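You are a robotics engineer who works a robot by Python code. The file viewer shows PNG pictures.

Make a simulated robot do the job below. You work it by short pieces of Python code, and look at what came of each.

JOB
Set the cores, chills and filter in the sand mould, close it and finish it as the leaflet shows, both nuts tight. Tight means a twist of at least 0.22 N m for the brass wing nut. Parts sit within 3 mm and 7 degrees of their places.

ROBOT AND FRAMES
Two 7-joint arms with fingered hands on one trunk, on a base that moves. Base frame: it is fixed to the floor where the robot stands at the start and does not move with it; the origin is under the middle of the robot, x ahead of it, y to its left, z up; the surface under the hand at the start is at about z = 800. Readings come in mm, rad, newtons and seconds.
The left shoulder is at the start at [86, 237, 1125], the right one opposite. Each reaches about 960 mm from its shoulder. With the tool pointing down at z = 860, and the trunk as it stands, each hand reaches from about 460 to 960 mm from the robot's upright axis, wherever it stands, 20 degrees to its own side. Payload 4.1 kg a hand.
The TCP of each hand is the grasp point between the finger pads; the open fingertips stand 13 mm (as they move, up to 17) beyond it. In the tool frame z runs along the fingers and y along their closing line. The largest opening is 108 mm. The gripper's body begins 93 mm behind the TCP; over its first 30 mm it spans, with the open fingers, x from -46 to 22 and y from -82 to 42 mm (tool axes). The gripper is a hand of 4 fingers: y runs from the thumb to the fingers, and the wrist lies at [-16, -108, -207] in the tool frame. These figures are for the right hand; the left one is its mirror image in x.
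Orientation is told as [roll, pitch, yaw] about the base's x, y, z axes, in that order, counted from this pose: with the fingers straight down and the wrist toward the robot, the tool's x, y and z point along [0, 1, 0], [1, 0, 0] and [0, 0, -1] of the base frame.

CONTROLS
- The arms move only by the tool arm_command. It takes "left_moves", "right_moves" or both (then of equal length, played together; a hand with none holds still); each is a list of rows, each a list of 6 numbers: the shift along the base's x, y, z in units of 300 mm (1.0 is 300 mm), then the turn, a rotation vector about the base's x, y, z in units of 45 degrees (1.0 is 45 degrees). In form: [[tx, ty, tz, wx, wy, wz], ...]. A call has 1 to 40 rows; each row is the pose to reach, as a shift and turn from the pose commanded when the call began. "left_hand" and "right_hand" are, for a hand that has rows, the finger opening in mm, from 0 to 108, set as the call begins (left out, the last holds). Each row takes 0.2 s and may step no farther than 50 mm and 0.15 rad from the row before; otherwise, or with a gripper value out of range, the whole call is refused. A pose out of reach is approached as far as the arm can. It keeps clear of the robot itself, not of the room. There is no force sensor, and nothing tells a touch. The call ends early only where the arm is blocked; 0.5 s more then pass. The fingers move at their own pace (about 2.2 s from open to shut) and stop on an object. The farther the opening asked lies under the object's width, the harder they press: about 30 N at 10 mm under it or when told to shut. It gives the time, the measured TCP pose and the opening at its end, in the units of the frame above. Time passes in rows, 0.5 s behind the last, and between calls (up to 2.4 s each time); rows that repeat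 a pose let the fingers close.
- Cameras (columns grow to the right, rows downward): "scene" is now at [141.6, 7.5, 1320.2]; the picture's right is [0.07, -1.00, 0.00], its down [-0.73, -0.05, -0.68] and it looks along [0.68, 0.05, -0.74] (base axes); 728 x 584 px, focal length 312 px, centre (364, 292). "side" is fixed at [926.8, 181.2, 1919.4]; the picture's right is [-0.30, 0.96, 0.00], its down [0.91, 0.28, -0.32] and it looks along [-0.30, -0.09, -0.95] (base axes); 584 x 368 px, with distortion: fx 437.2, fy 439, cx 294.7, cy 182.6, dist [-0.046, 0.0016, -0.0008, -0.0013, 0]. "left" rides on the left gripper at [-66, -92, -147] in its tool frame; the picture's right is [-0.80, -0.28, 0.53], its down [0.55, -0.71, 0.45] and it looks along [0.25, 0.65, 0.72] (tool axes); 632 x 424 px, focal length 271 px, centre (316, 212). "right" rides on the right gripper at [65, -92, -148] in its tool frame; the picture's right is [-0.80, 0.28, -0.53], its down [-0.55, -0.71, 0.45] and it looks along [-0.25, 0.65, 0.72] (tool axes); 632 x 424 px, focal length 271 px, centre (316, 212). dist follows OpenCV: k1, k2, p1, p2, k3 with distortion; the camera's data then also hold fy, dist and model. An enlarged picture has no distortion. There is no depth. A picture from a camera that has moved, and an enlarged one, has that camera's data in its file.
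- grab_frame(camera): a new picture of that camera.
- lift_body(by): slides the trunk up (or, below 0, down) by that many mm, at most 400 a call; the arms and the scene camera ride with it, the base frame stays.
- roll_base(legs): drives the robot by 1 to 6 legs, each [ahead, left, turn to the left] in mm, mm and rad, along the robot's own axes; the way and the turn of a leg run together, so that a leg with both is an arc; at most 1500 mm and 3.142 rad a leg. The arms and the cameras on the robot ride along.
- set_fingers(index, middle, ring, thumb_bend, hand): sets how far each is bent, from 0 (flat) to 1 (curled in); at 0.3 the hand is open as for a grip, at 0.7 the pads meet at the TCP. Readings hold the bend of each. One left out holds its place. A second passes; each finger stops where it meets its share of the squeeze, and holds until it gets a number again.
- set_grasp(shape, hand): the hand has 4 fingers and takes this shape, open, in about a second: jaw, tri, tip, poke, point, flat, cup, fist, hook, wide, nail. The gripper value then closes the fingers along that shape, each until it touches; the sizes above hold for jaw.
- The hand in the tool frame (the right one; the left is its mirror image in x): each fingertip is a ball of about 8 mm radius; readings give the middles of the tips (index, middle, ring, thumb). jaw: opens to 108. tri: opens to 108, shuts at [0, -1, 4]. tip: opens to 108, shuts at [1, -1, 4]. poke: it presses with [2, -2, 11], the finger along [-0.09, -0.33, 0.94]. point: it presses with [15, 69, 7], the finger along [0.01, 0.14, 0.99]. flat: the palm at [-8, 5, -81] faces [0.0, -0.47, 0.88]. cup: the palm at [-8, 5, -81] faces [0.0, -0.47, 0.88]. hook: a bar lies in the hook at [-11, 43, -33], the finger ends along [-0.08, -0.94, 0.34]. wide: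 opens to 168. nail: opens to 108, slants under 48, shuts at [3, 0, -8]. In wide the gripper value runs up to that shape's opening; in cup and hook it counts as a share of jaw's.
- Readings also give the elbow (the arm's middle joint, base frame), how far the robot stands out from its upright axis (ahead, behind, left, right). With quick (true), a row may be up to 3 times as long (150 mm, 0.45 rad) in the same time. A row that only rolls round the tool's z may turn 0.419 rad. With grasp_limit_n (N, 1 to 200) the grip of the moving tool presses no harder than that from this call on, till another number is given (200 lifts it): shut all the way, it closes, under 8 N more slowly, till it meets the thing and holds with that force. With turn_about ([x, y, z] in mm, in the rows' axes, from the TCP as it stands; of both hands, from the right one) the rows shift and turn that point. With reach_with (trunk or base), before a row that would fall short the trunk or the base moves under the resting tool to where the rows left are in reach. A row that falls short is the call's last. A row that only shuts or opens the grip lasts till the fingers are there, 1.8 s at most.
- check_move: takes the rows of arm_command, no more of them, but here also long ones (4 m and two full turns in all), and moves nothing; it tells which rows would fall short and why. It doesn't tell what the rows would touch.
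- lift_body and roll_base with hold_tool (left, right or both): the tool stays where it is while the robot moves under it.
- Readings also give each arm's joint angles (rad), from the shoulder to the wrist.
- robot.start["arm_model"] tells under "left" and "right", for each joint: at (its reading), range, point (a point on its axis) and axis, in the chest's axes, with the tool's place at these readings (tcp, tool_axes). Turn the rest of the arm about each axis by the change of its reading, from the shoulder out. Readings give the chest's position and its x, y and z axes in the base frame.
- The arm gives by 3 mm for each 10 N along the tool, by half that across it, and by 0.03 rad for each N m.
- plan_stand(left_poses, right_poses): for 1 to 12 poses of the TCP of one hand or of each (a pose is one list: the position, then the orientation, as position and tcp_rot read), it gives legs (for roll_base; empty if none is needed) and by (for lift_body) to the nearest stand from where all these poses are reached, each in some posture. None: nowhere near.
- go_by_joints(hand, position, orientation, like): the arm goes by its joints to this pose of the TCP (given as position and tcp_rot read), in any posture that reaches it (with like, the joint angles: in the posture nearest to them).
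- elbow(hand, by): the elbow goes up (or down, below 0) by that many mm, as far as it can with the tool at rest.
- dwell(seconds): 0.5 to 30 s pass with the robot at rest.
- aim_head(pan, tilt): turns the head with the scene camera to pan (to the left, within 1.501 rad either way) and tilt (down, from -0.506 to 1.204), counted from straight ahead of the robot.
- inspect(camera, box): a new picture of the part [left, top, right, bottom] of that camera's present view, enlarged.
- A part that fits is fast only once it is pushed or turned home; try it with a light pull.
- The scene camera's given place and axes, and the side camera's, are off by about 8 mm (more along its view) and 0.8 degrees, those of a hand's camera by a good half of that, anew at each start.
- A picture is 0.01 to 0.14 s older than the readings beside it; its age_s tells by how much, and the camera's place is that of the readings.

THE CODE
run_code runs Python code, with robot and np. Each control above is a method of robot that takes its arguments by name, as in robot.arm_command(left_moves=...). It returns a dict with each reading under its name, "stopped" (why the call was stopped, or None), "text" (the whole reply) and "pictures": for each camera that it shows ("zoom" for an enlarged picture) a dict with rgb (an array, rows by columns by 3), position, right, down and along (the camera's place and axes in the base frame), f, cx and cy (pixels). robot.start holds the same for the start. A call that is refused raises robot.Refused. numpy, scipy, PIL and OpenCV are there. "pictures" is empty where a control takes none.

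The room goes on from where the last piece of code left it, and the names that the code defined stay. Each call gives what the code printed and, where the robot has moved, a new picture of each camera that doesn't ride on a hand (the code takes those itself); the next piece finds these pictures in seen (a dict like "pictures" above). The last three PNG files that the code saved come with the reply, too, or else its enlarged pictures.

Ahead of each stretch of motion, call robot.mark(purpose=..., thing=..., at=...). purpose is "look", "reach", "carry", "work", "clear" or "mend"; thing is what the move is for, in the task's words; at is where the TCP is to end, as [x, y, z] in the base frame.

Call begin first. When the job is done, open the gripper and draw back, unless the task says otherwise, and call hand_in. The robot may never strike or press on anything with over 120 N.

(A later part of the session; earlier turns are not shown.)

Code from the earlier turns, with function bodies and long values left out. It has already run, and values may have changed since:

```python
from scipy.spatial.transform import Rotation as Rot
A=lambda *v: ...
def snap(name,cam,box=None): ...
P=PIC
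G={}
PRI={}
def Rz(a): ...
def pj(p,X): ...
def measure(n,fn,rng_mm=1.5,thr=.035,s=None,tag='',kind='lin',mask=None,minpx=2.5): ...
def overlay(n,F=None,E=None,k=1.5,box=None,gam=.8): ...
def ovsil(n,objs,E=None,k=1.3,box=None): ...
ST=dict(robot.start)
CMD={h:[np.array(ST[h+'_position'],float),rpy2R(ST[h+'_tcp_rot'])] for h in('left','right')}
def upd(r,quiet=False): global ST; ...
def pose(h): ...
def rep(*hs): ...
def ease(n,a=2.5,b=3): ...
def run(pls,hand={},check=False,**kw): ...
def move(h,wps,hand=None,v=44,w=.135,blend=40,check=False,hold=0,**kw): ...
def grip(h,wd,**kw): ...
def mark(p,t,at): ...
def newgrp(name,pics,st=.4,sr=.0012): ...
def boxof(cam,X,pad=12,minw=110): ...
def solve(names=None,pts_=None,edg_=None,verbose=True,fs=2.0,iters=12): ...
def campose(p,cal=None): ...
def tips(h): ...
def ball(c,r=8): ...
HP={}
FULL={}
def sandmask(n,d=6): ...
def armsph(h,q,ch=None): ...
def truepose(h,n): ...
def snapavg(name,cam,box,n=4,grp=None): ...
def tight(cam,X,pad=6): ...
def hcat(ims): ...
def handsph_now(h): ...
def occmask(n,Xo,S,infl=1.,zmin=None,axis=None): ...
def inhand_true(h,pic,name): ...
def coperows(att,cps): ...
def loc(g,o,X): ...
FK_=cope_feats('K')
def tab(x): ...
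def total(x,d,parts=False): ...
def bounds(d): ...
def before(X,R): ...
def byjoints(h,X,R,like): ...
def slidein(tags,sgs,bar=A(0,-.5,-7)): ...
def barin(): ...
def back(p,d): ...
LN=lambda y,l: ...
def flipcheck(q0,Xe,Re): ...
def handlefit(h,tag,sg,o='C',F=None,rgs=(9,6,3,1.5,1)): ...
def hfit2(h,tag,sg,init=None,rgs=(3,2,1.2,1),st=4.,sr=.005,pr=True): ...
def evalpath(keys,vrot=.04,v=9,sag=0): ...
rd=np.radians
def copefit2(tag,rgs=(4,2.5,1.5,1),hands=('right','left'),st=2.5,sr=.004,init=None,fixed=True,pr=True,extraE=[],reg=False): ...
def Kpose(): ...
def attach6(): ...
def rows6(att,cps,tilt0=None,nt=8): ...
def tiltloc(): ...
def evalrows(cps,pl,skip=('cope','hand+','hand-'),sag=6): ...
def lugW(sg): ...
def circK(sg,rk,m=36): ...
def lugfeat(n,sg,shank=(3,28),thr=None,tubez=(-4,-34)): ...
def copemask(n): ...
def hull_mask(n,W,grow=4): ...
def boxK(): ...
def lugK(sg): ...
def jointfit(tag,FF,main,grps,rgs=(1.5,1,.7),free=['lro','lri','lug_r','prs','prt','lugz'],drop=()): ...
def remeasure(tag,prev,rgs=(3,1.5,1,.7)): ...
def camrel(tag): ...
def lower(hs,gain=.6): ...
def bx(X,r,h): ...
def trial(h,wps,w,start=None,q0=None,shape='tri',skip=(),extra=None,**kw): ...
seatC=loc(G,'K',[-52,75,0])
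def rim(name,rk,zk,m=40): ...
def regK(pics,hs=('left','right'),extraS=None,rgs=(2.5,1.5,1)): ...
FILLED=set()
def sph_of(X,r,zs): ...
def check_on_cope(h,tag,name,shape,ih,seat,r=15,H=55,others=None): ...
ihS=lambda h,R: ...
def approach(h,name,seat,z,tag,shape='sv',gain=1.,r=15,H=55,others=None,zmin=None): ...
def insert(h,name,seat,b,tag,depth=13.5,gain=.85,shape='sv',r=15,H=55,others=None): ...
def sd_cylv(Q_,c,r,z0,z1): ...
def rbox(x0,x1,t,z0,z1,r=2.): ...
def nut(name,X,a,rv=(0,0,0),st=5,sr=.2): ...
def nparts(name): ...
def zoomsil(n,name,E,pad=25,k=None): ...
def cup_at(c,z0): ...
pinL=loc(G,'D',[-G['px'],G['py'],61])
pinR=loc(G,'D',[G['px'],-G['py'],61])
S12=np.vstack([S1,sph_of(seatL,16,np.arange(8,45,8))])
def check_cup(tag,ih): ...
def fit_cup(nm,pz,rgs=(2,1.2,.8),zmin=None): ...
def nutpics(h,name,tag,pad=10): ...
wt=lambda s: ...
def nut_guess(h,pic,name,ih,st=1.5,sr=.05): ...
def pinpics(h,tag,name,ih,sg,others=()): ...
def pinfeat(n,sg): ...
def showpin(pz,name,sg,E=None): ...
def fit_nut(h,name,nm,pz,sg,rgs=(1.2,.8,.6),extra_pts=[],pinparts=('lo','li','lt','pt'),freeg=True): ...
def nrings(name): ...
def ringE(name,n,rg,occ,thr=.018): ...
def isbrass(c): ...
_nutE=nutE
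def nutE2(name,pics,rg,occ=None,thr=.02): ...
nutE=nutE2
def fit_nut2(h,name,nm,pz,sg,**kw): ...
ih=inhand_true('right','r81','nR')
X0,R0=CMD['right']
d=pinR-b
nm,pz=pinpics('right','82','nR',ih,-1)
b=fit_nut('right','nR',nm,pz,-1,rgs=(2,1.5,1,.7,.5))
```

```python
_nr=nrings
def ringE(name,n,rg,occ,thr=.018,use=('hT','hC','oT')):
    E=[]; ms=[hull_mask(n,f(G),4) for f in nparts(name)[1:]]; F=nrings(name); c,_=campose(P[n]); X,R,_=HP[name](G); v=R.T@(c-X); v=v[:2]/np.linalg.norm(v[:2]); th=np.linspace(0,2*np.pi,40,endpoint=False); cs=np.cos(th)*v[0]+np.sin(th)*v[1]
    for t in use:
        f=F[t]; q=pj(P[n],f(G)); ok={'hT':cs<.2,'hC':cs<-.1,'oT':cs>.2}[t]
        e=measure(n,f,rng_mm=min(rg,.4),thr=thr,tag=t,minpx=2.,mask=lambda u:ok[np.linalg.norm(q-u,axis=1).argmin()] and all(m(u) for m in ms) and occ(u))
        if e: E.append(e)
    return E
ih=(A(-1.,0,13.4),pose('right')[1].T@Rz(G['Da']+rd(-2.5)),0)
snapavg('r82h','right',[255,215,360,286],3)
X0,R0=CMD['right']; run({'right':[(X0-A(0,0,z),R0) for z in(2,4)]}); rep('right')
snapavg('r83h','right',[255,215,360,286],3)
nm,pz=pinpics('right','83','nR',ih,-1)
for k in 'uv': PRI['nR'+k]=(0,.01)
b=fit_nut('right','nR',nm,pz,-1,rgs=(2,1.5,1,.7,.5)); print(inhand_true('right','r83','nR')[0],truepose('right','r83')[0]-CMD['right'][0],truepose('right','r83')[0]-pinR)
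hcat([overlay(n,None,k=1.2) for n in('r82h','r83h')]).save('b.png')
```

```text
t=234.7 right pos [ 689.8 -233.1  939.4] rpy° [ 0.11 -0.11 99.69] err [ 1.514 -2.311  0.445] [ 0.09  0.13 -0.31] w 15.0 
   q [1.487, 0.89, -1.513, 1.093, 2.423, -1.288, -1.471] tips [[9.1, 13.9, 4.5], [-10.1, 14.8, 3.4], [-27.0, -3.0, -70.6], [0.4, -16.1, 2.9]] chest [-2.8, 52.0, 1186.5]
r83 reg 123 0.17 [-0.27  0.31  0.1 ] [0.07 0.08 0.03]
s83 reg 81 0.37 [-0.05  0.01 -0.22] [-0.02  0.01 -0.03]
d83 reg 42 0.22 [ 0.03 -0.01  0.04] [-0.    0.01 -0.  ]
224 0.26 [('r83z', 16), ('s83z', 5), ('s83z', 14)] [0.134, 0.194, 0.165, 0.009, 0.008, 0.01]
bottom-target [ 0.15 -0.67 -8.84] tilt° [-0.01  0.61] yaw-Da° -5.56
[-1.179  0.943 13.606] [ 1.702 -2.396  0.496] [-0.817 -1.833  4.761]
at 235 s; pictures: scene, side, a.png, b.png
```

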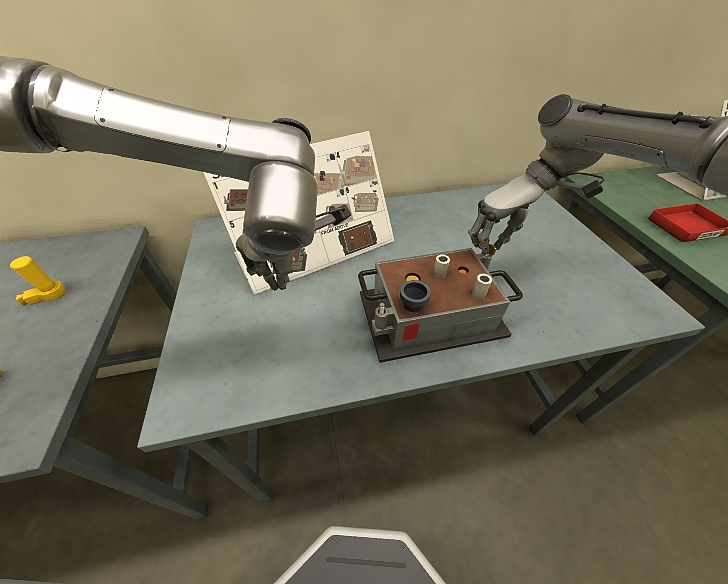

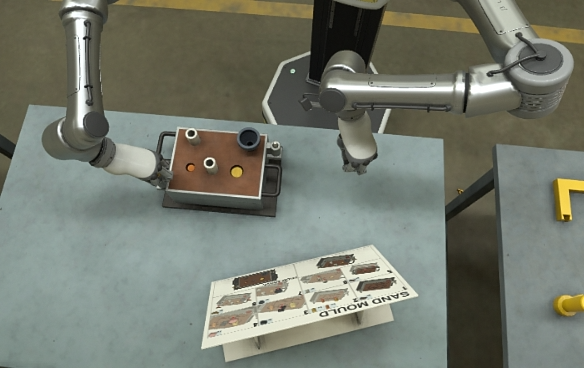

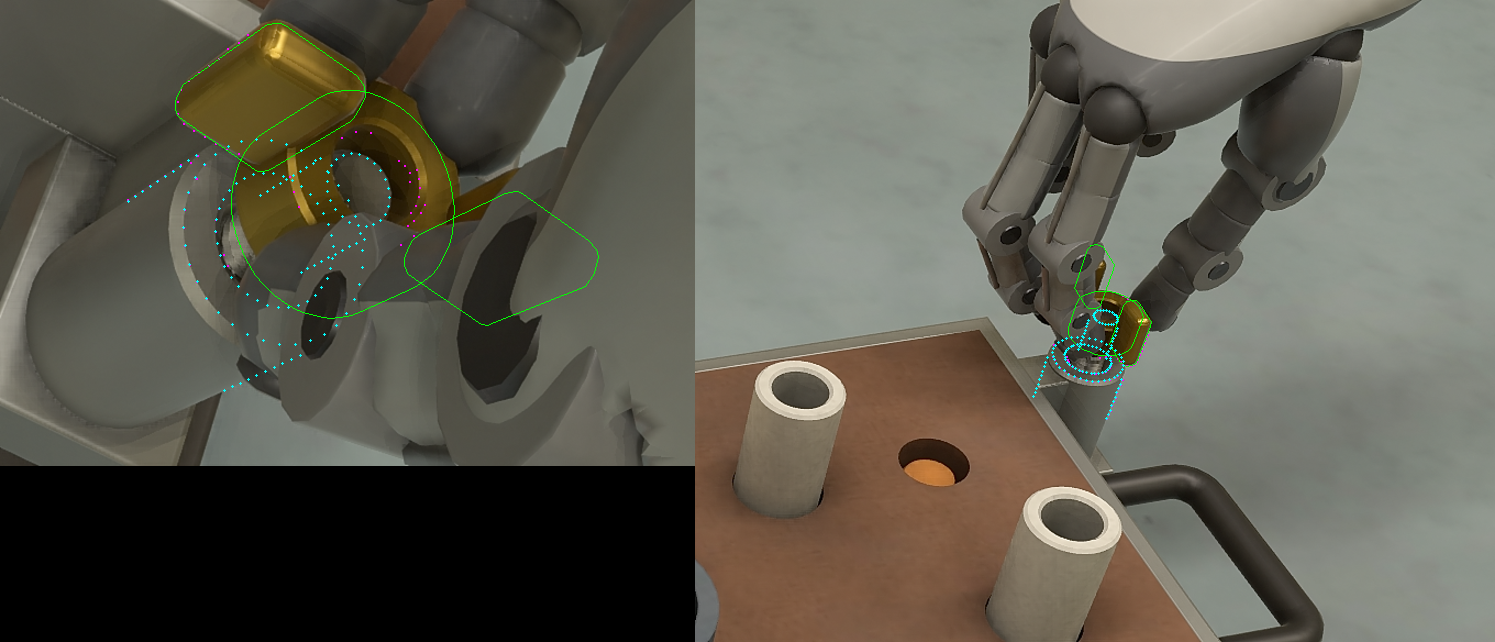

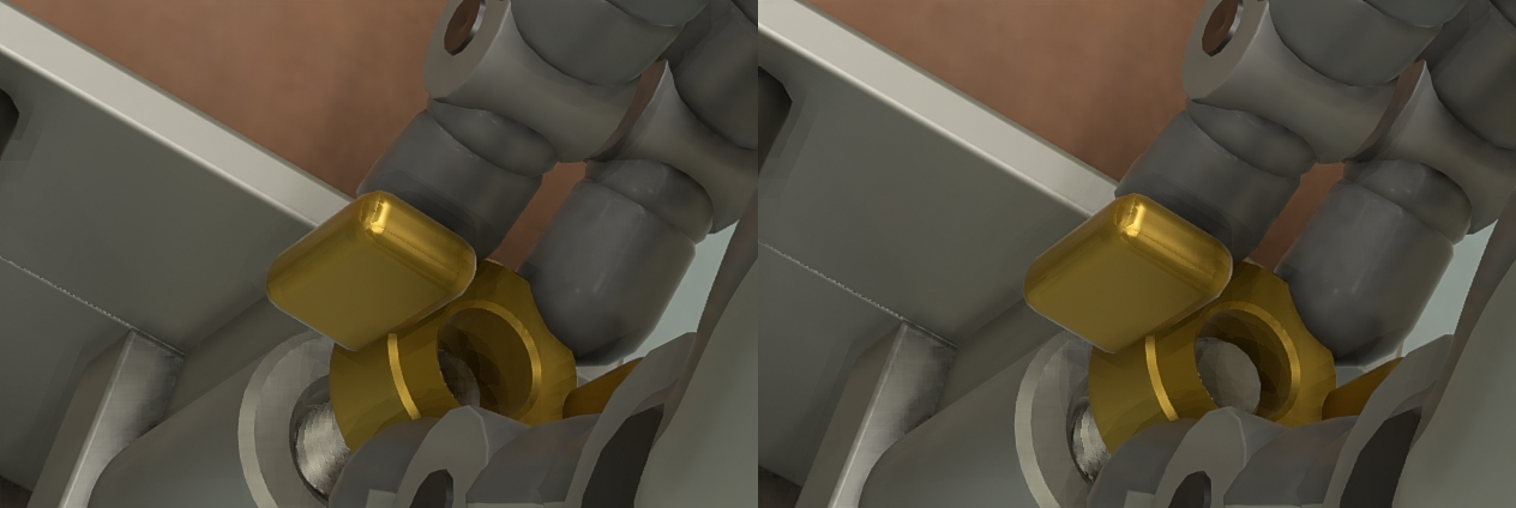

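```python
def handtrue(h,tag):
    n=h[0]+tag; FULL[h]=snapavg(n+'f',h,None,2); pin=pinR if h=='right' else pinL
    snapavg(n,h,boxof(h,np.array([pin+A(a,b,c) for a in(-70,70) for b in(-70,70) for c in(-35,35)]),2,100),2); regK([n],extraS=np.vstack([S12,sph_of(seatC,30,[10,20,30]),sph_of(pin,24,[0,15])]))
    X,R=truepose(h,n); print('true-cmd',X-CMD[h][0],np.degrees(Rot.from_matrix(R@CMD[h][1].T).as_rotvec()).round(2),'tcp-pin',X-pin); return X,R
X0,R0=CMD['right']; run({'right':[(X0-A(0,0,z),R0) for z in(2,4)]}); rep('right')
snapavg('r84h','right',[255,215,360,286],3); handtrue('right','84')
hcat([overlay(n,None,k=1.2) for n in('r83h','r84h')]).save('b.png')
FULL['scene']=snap('sF','scene'); snapavg('s84z','scene',tight('scene',np.array([pinR+A(a,b,c) for a in(-20,20) for b in(-20,20) for c in(-25,15)])),3); overlay('s84z',None,k=1.5).save('a.png')
```

```text
t=235.6 right pos [ 690.  -233.1  934.5] rpy° [ 0.11 -0.11 99.69] err [ 1.714 -2.311 -0.455] [ 0.09  0.13 -0.31] w 14.2 
   q [1.478, 0.89, -1.511, 1.096, 2.417, -1.281, -1.475] tips [[9.1, 13.9, 4.5], [-10.1, 14.8, 3.4], [-27.0, -3.0, -70.6], [0.4, -16.1, 2.9]] chest [-2.4, 51.8, 1186.5]
r84 reg 119 0.19 [-0.1  -1.33 -0.15] [0.05 0.03 0.04]
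true-cmd [ 0.697 -1.496  0.291] [ 0.16  0.16 -0.32] tcp-pin [-1.821 -0.933  0.556]
at 236 s; pictures: scene, side, b.png, a.png
```

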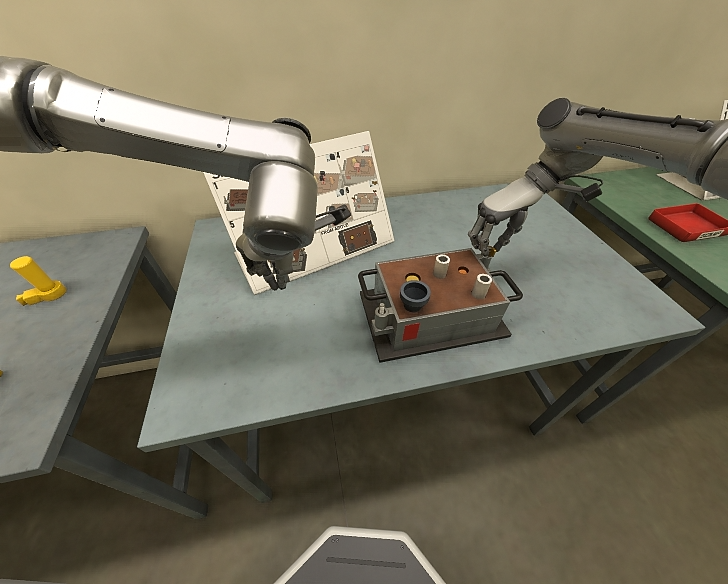

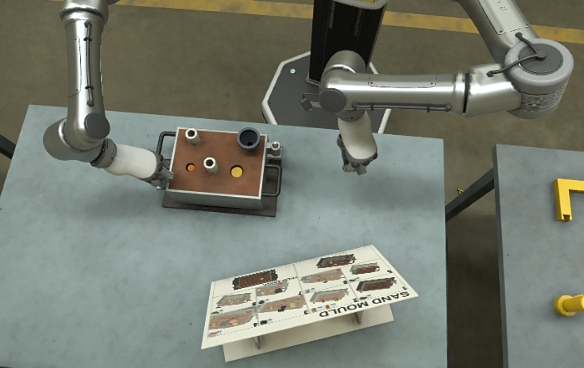

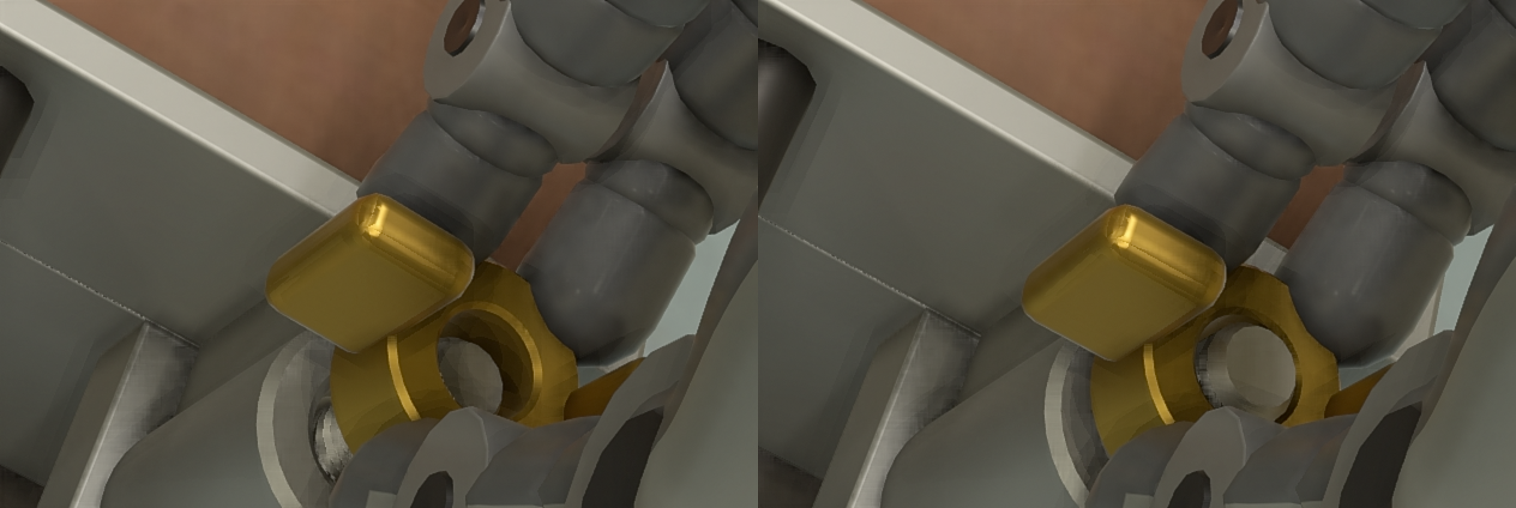

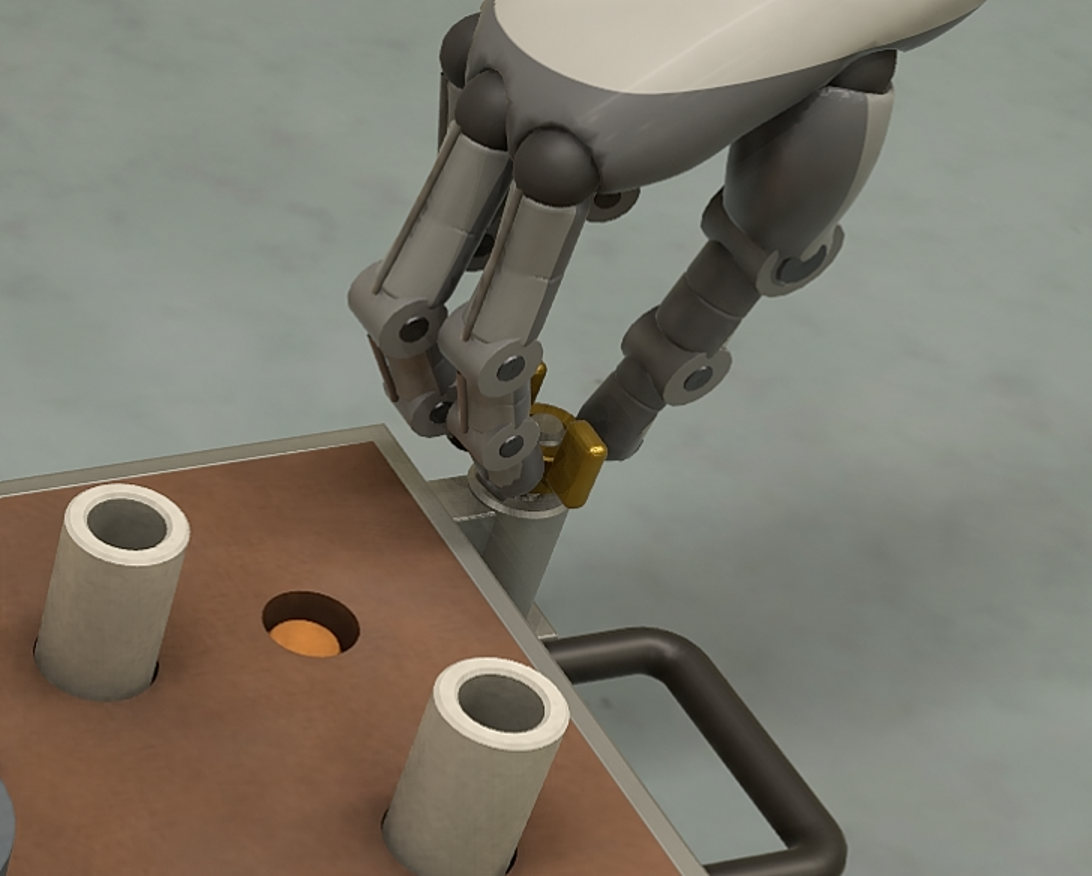

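```python
X0,R0=CMD['right']; run({'right':[(X0-A(0,0,z),R0) for z in(2,4)]}); rep('right')
snapavg('r85h','right',[255,215,360,286],3); handtrue('right','85')
hcat([overlay(n,None,k=1.2) for n in('r84h','r85h')]).save('b.png')
FULL['scene']=snap('sF','scene'); snapavg('s85z','scene',tight('scene',np.array([pinR+A(a,b,c) for a in(-20,20) for b in(-20,20) for c in(-25,15)])),3); hcat([overlay(n,None,k=3,box=(250,200,500,400)) for n in('s84z','s85z')]).save('a.png')
```

```text
t=236.5 right pos [ 690.2 -233.4  933.3] rpy° [ 0.   -0.11 99.69] err [ 1.914 -2.611  2.345] [ 0.11  0.02 -0.31] w 13.9 
   q [1.477, 0.888, -1.51, 1.094, 2.416, -1.279, -1.475] tips [[8.7, 12.6, 4.0], [-8.4, 14.1, 3.3], [-27.0, -3.0, -70.6], [0.4, -16.1, 2.9]] chest [-3.1, 52.0, 1186.6]
r85 reg 123 0.19 [ 0.2  -1.53  1.41] [0.   0.02 0.09]
true-cmd [ 1.265 -0.641  2.142] [ 0.14  0.07 -0.38] tcp-pin [-1.253 -0.078 -1.593]
at 237 s; pictures: scene, side, b.png, a.png
```

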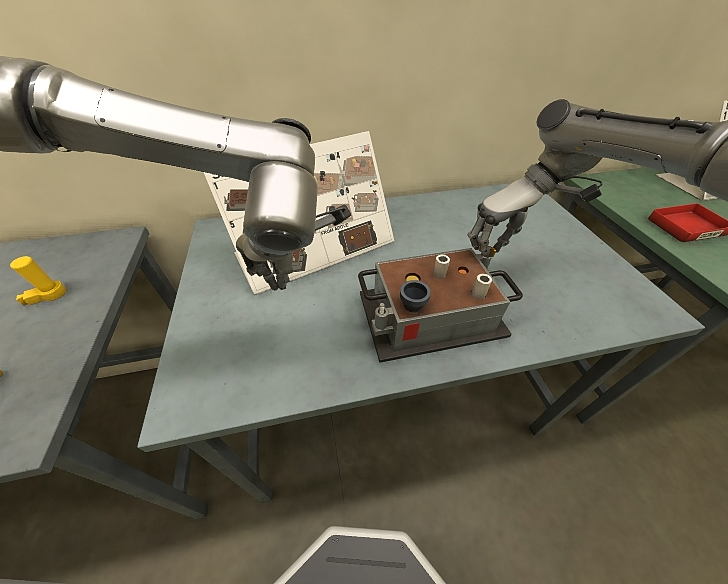

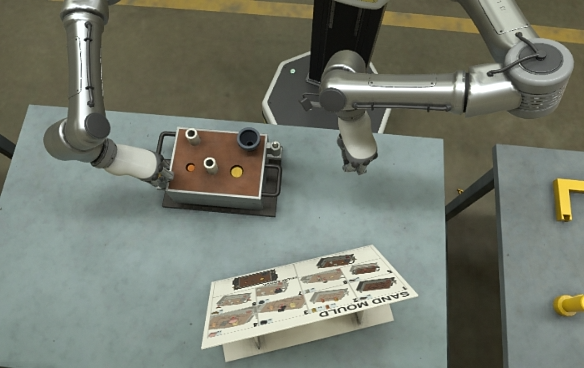

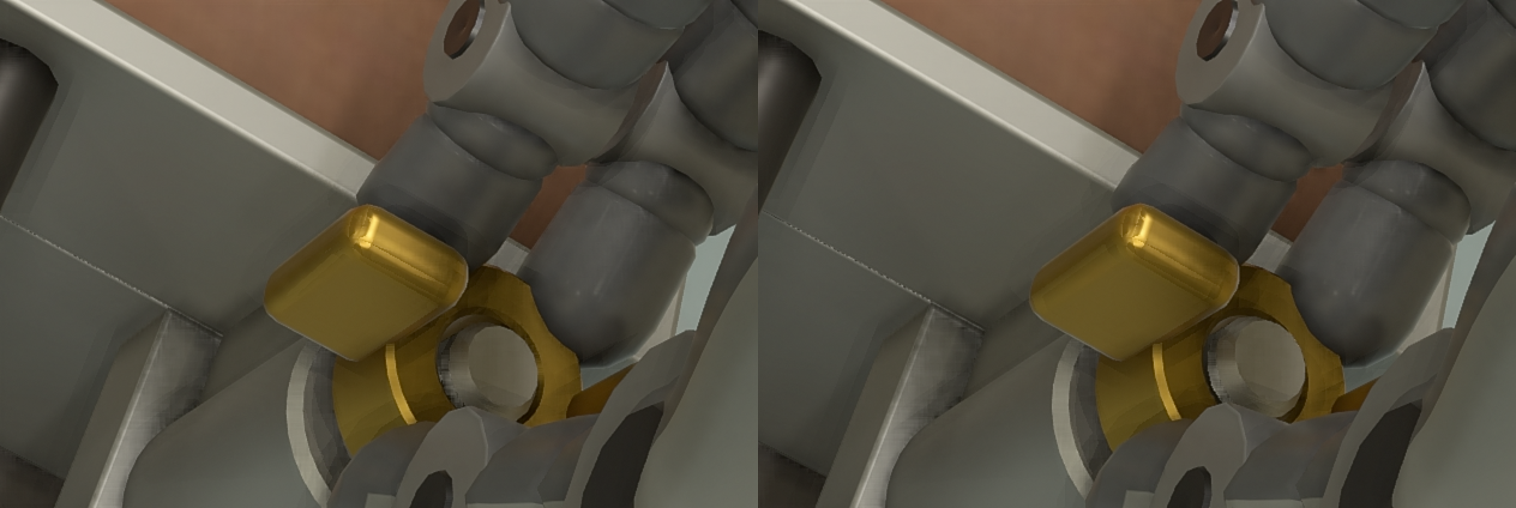

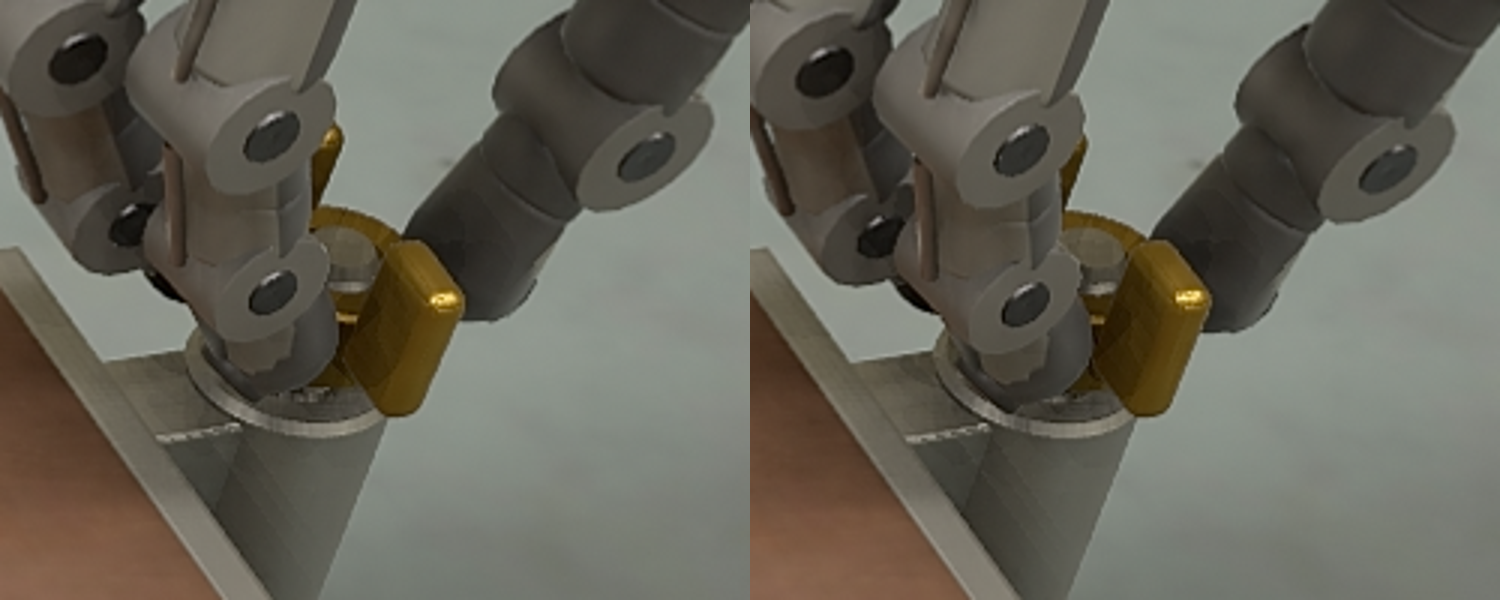

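```python
def turnrows(h,dyaw,t,dz=0,de=A(0,0,0),step=.125):
    X0,R0=CMD[h]; C=X0+R0@t; m=1
    while np.diff(np.r_[0,ease(m,1.6,1.6)]).max()*abs(rd(dyaw))>step: m+=1
    return [(C+(de+A(0,0,dz))*u-Rz(rd(dyaw)*u)@R0@t,Rz(rd(dyaw)*u)@R0) for u in ease(m,1.6,1.6)]
mark('work','right brass wing nut: screw it down',pinR)
tN=A(-1.,.4,0); pl=turnrows('right',-180,tN,dz=-.8,de=A(.3,-.3,0)); print(len(pl))
run({'right':pl},grasp_limit_n=16); rep('right')
snapavg('r86h','right',[255,215,360,286],3); handtrue('right','86')
hcat([overlay(n,None,k=1.2) for n in('r85h','r86h')]).save('b.png')
FULL['scene']=snap('sF','scene'); snapavg('s86z','scene',tight('scene',np.array([pinR+A(a,b,c) for a in(-20,20) for b in(-20,20) for c in(-25,15)])),3)
snapavg('d86z','side',tight('side',np.array([pinR+A(a,b,c) for a in(-20,20) for b in(-20,20) for c in(-25,15)])),3)
hcat([overlay('s86z',None,k=3,box=(250,200,500,400)),overlay('d86z',None,k=3,box=(170,85,420,285))]).save('a.png'); print(ST["right joints allow a turn about the tool's z of"])
```

```text
27
t=242.8 right pos [ 693.  -230.7  930.4] rpy° [  0.11   0.23 -80.39] err [ 2.584 -0.746  0.245] [ 0.25 -0.07 -0.39] w 14.1 
   q [1.487, 0.791, -1.581, 1.614, 1.222, -1.758, 2.477] tips [[8.0, 12.5, 3.8], [-8.9, 14.3, 3.4], [-27.0, -3.0, -70.6], [0.1, -15.5, 2.7]] chest [-1.1, 52.9, 1183.5]
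r86 reg 51 0.26 [1.79 0.15 0.41] [ 0.03  0.04 -0.02]
true-cmd [ 1.065 -1.791  0.933] [ 0.2  -0.05 -0.38] tcp-pin [ 0.677 -0.393 -3.602]
[0.873, -1.92]
at 243 s; pictures: scene, side, b.png, a.png
```

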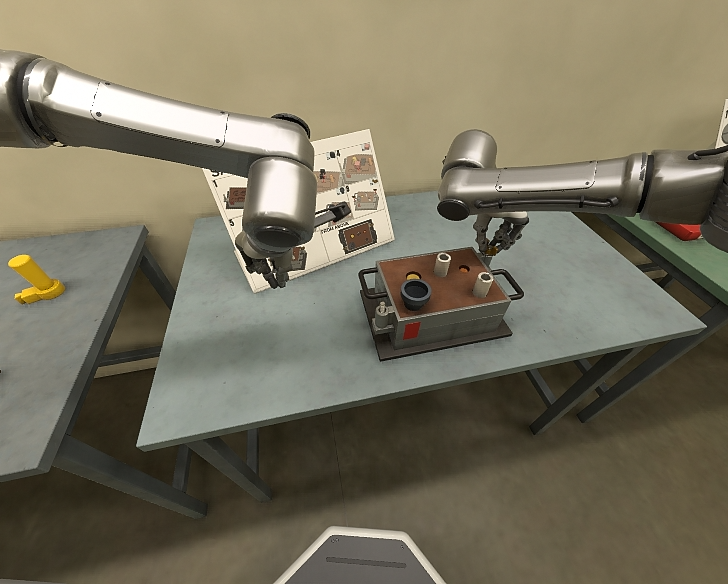

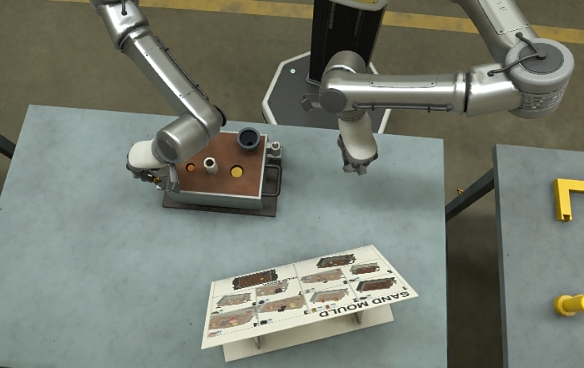

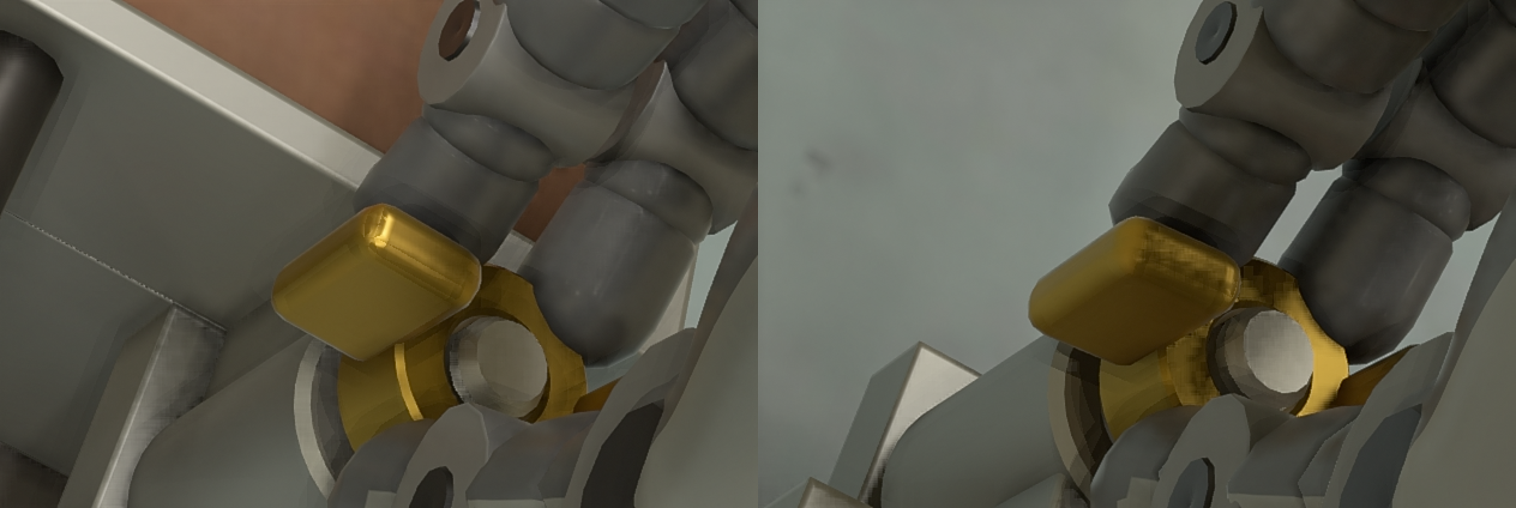

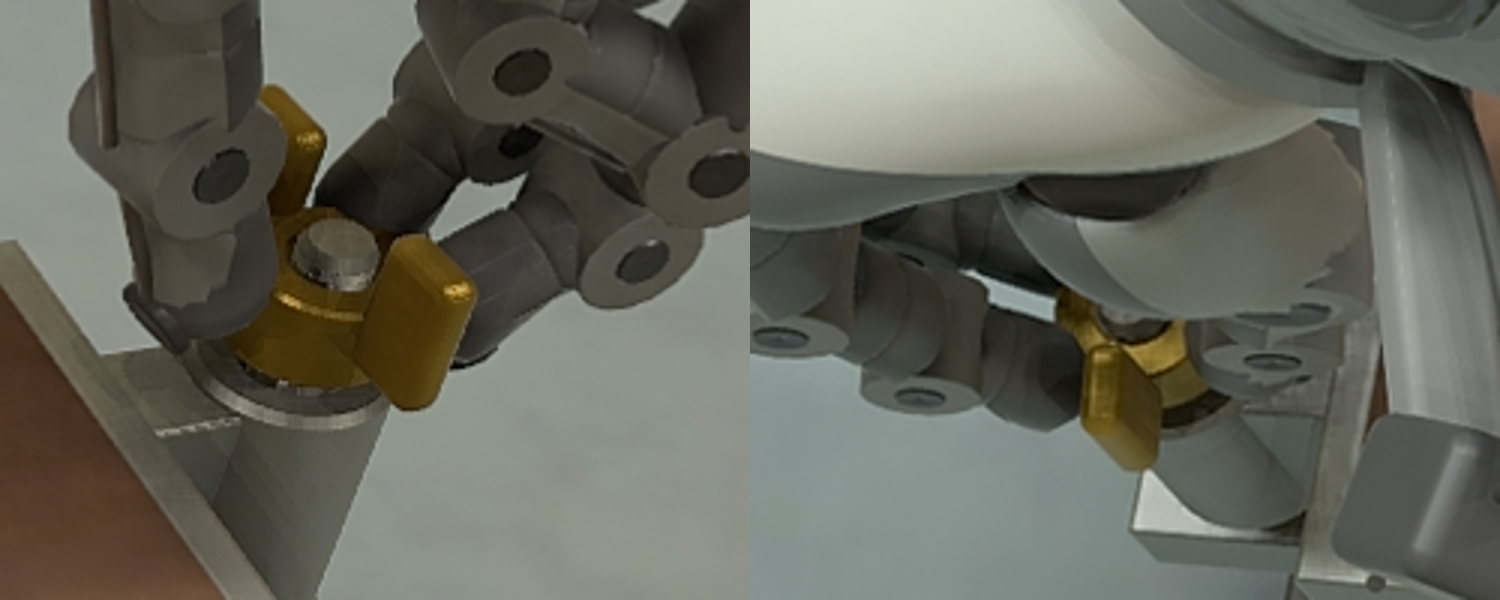

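```python
def on_pin(name,sg,pics,z0,a0,rgs=(1.2,.8,.5,.4),hs=(),show=True):
    pin=pinR if sg<0 else pinL; nm=nut(name,pin+A(0,0,z0),rd(a0),st=.25,sr=.006); PRI[name+'z']=(pin[2]+z0,3); gr=[]
    for n in pics:
        cam=P[n]['cam']
        if cam!='side': newgrp('g'+n,[n],*((.7,.0015) if cam=='scene' else (2,.002))); gr+=[f'g{n}:{i}' for i in range(6)]
    S=np.vstack([handsph_now(h) for h in hs]) if hs else np.zeros((0,4))+A(0,0,0,0)
    for rg in rgs:
        occ={n:(occmask(n,pin+A(0,0,z0-4),S,infl=-1.5) if len(S) else (lambda u:True)) for n in pics}; E=_nutE(name,pics,rg,occ)
        for n in pics:
            ms=[hull_mask(n,f(G),3) for f in nparts(name)]; F=pinfeat(n,sg); sm=sandmask(n)
            E+=[e for t,f in F.items() if t[:2] in('lt',) for e in [measure(n,f,rng_mm=rg,tag=t,thr=.02,mask=lambda u:all(m(u) for m in ms) and occ[n](u))] if e]
            E+=[e for e in [measure(n,F['ptop'],rng_mm=min(rg,.5),tag='ptop',thr=.02,minpx=2,mask=lambda u:all(m(u) for m in ms[1:]) and occ[n](u))] if e]
            oc=occmask(n,loc(G,'K',[0,0,-20]),np.vstack([S,S12,sph_of(seatC,30,[10,20,30])]))
            E+=[e for t,f in FK_.items() if t[:3]!='lug' and t not in FILLED for e in [measure(n,f,rng_mm=1.5*rg,tag=t,mask=lambda u:oc(u) and sm(u) and all(k(u) for k in ms))] if e]
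        sd=solve(nm+gr,[],E,verbose=False)
    X=HP[name](G)[0]-pin; print(pics,'n',[len(e['uv']) for e in E if e.get('sup')],'nut-pin',X.round(2),'gap',round(X[2]+61-40-G['lugz']-.1,2),'a',np.degrees(G[name+'a']).round(1),'sd',round(float(sd[name+'z']),2),round(float(np.degrees(sd[name+'a'])),2))
    ims=[]
    for n in pics:
        q=pj(P[n],np.vstack([f(G) for f in nparts(name)]+[pin+A(0,0,-30)])); H,W=P[n]['rgb'].shape[:2]; box=tuple(int(v) for v in(*np.maximum(q.min(0)-25,0),*np.minimum(q.max(0)+25,[W,H]))); k=500/max(box[2]-box[0],box[3]-box[1])
        im=ovsil(n,nparts(name),E,k=k,box=box); ims.append(im)
    return X[2],np.degrees(G[name+'a']),ims
z1,a1,i1=on_pin('nR',-1,['s85z'],-13,10); z2,a2,i2=on_pin('nR',-1,['s86z','d86z'],-13.7,12)
hcat(i1+i2).save('a.png')
```

```text
['s85z'] n [7, 5, 23] nut-pin [  0.03   0.12 -14.33] gap 4.33 a 12.2 sd 0.24 0.4
['s86z', 'd86z'] n [10, 15, 22, 3, 15] nut-pin [ -0.05   0.13 -15.19] gap 3.47 a 18.7 sd 0.15 0.3
at 243 s; pictures: a.png
```

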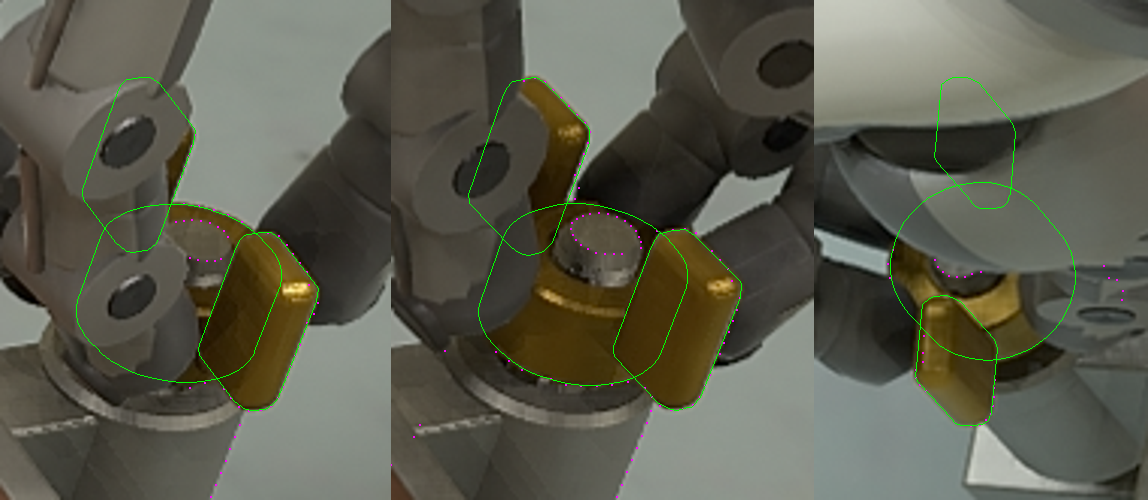

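```python
grip('right',32)
X0,R0=CMD['right']; RK_=R0.copy(); th0=rd(-86); over=pinR+A(19.5*np.cos(th0),19.5*np.sin(th0),-15.2+24+8+7)-R0@A(2.7,.6,3.5)-A(1,-1.5,.5)
move('right',[(X0+A(0,0,27),None),(over,None)],v=16,blend=5)
r=upd(robot.set_grasp(shape='poke',hand='right')); rep('right'); print(ST['right_bend'])
FULL['right']=snap('r87f','right'); FULL['scene']=snap('sF','scene')
snapavg('s87z','scene',tight('scene',np.array([pinR+A(a,b,c) for a in(-20,20) for b in(-20,20) for c in(-25,45)])),3)
snapavg('r87z','right',[220,190,400,311],3)
hcat([overlay('s87z',[tips('right')],k=1),overlay('r87f',[tips('right')],k=1.35)]).save('a.png'); overlay('r87z',[tips('right')],k=1.5).save('b.png')
```

```text
t=247.8 right pos [ 689.2 -251.4  960.6] rpy° [ -0.17   0.17 -80.33] err [ 0.799 -2.217 -0.89 ] [ 0.14  0.2  -0.33] w 0.0 
   q [1.504, 0.848, -1.564, 1.644, 1.236, -1.775, 2.436] tips [[2.0, 6.1, 5.5], [-8.8, -3.7, -48.1], [-26.7, -8.4, -55.3], [6.9, 0.4, -43.0]] chest [-2.8, 53.6, 1187.9]
[0.67, 0.91, 0.92, 1.0]
at 248 s; pictures: scene, side, a.png, b.png
```

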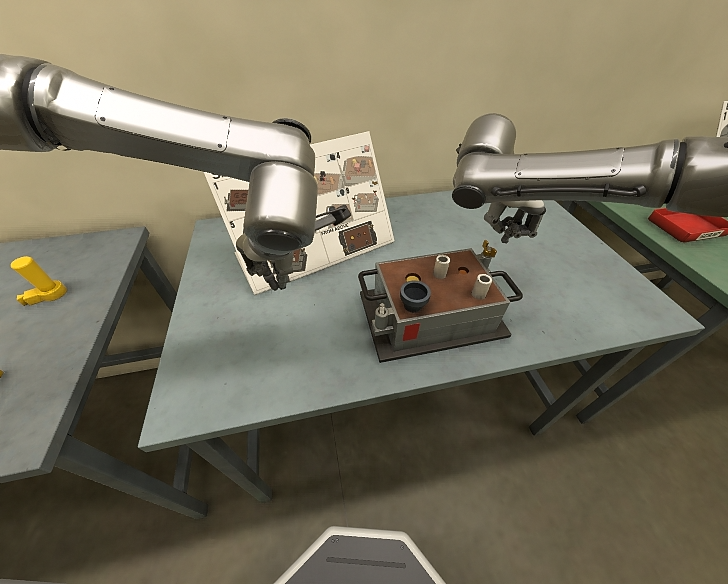

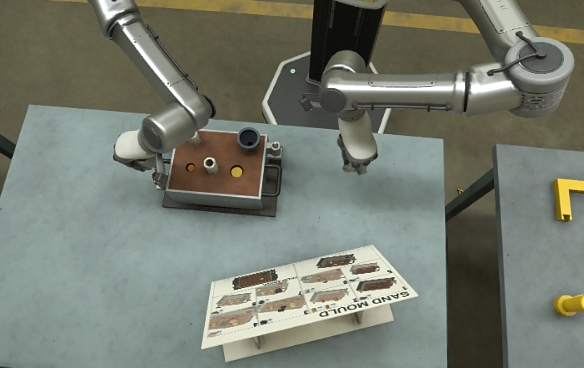

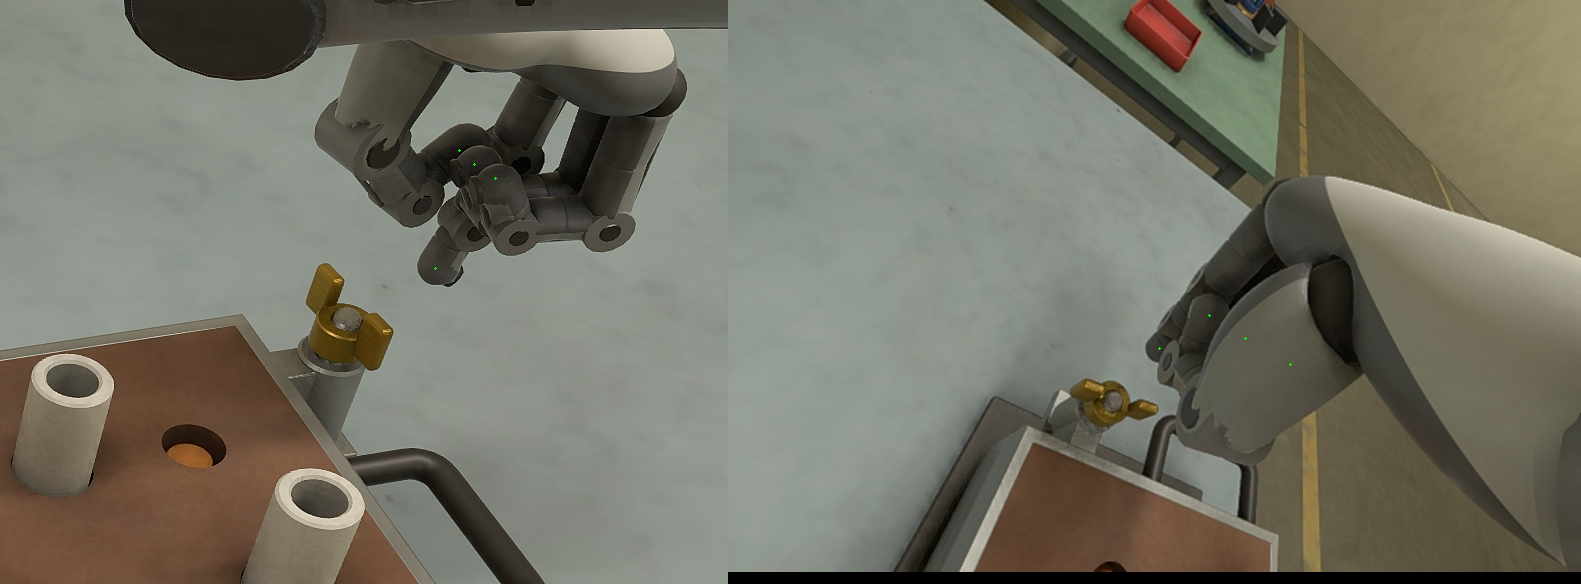

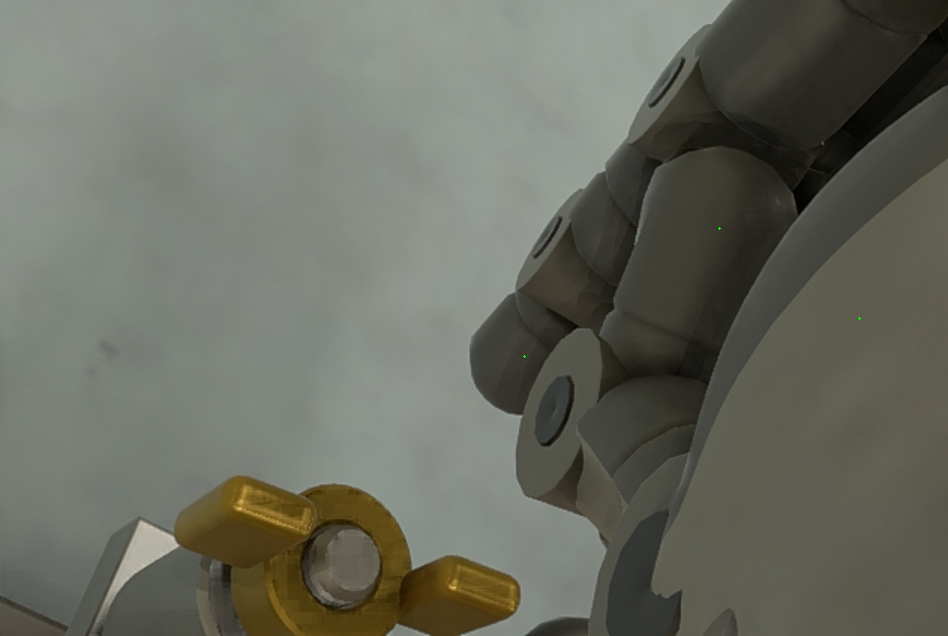

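```python
def nutstate(h,name,sg,tag,z0,a0,hs=None,side=True):
    pin=pinR if sg<0 else pinL; W=np.array([pin+A(a,b,c) for a in(-24,24) for b in(-24,24) for c in(-30,12)]); pics=[]
    for cam,pre in((h,h[0]),('scene','s'))+((('side','d'),) if side else ()):
        FULL[cam]=snap(pre+tag+'f',cam); snapavg(pre+tag+'z',cam,tight(cam,W),3); pics.append(pre+tag+'z')
    X,R=handtrue(h,tag); n=h[0]+tag
    nm=nut(name,pin+A(0,0,z0),rd(a0),st=.25,sr=.006); PRI[name+'z']=(pin[2]+z0,3); PRI[name+'a']=(rd(a0),.5)
    P[pics[0]]['grp']='g'+n; newgrp('g'+pics[1],[pics[1]],.7,.0015); gr=[f'g{m}:{i}' for m in(n,pics[1]) for i in range(6)]
    S=HS(h); Sa=np.vstack([S,armsph(h,A(*ST[h+'_joint angles']))])
    for rg in(2,1.2,.8,.5,.4):
        occ={m:occmask(m,pin+A(0,0,z0-4),S if m==pics[0] else Sa,infl=-1.) for m in pics}; E=_nutE(name,pics,rg,occ)
        for m in pics+[n,n+'f']:
            ms=[hull_mask(m,f(G),3) for f in nparts(name)]; sm=sandmask(m)
            if m in pics:
                F=pinfeat(m,sg)
                E+=[e for t,f in F.items() if t[:2] in('lt',) for e in [measure(m,f,rng_mm=min(rg,1),tag=t,thr=.02,mask=lambda u:all(k(u) for k in ms) and occ[m](u))] if e]
                E+=[e for e in [measure(m,F['ptop'],rng_mm=min(rg,.5),tag='ptop',thr=.02,minpx=2,mask=lambda u:all(k(u) for k in ms[1:]) and occ[m](u))] if e]
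            oc=occmask(m,loc(G,'K',[0,0,-20]),np.vstack([S if P[m]['cam']==h else Sa,S12,sph_of(seatC,30,[10,20,30])]))
            E+=[e for t,f in FK_.items() if t[:3]!='lug' and t not in FILLED for e in [measure(m,f,rng_mm=min(1.5*rg,1.5),tag=t,mask=lambda u:oc(u) and sm(u) and all(k(u) for k in ms))] if e]
        sd=solve(nm+gr,[],E,verbose=False)
    Xn=HP[name](G)[0]-pin; X,R=truepose(h,n); a=np.degrees(G[name+'a'])
    print('n',[(e['pic'][0],len(e['uv'])) for e in E if e.get('sup')],'nut-pin',Xn.round(2),'gap',round(Xn[2]+61-40-G['lugz']-.1,2),'a',round(a,1),'sd',round(float(sd[name+'z']),2),round(float(np.degrees(sd[name+'a'])),2))
    tp=A(*ST[h+'_fingertips'][0]); bw=X+R@tp-pin; print('true-cmd',(X-CMD[h][0]).round(2),'tip',tp,'ball r',np.hypot(*bw[:2]).round(1),'th',np.degrees(np.arctan2(bw[1],bw[0])).round(1),'z over hub bottom',(bw[2]-Xn[2]).round(1))
    ims=[]
    for m in pics:
        q=pj(P[m],np.vstack([f(G) for f in nparts(name)]+[pin+A(0,0,-30),bw+pin])); H,W=P[m]['rgb'].shape[:2]; box=tuple(int(v) for v in(*np.maximum(q.min(0)-35,0),*np.minimum(q.max(0)+35,[W,H]))); k=500/max(box[2]-box[0],box[3]-box[1])
        ims.append(ovsil(m,nparts(name)+[ball(bw+pin,8)],E,k=k,box=box))
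    hcat(ims).save('a.png'); return Xn[2],a,X-CMD[h][0]
def HS(h):
    if ST[h+'_shape']!='poke': return handsph_now(h)
    sg=1 if h=='right' else -1; t=A(*ST[h+'_fingertips'][0]); t[0]*=sg
    S=np.array([(*t,8),(*(t+A(.8,3,-9)),8.5),(*(t+A(1.5,6,-18)),11),(6,20,-27,9.5),(8,26,-40,12.5),(9,26,-64,11),(9,25,-88,13),(-9,-4,-48,8),(-9,6,-33,11),(-11,28,-42,12.5),(-27,-8,-55,8),(-28,3,-38,11),(-31,24,-44,12.5),(7,0,-43,8),(5,-17,-26,11.5),(2,-32,-40,12),(0,-45,-59,17),(0,-35,-92,24),(-12,0,-105,30),(-14,-35,-130,32),(-16,-65,-152,45),(-16,-108,-207,54),(68,-100,-157,26),(35,-92,-168,14)],float); S[:,0]*=sg
    X,R=pose(h); return np.c_[S[:,:3]@R.T+X,S[:,3]]
zN,aN,eN=nutstate('right','nR',-1,'88',-15.2,18.7)
```

```text
r88 reg 47 0.06 [ 2.03 -0.39  0.79] [ 0.01  0.04 -0.01]
true-cmd [-0.625 -3.916 -0.128] [ 0.11  0.22 -0.33] tcp-pin [ -3.028 -21.746  26.672]
n [('r', 28), ('r', 19), ('r', 30), ('s', 21), ('s', 31), ('s', 25)] nut-pin [ -0.09   0.16 -15.08] gap 3.58 a 18.8 sd 0.12 0.17
true-cmd [-0.61 -3.97 -0.24] tip [2.  6.1 5.5] ball r 27.5 th -90.1 z over hub bottom 36.1
at 248 s; pictures: a.png
```

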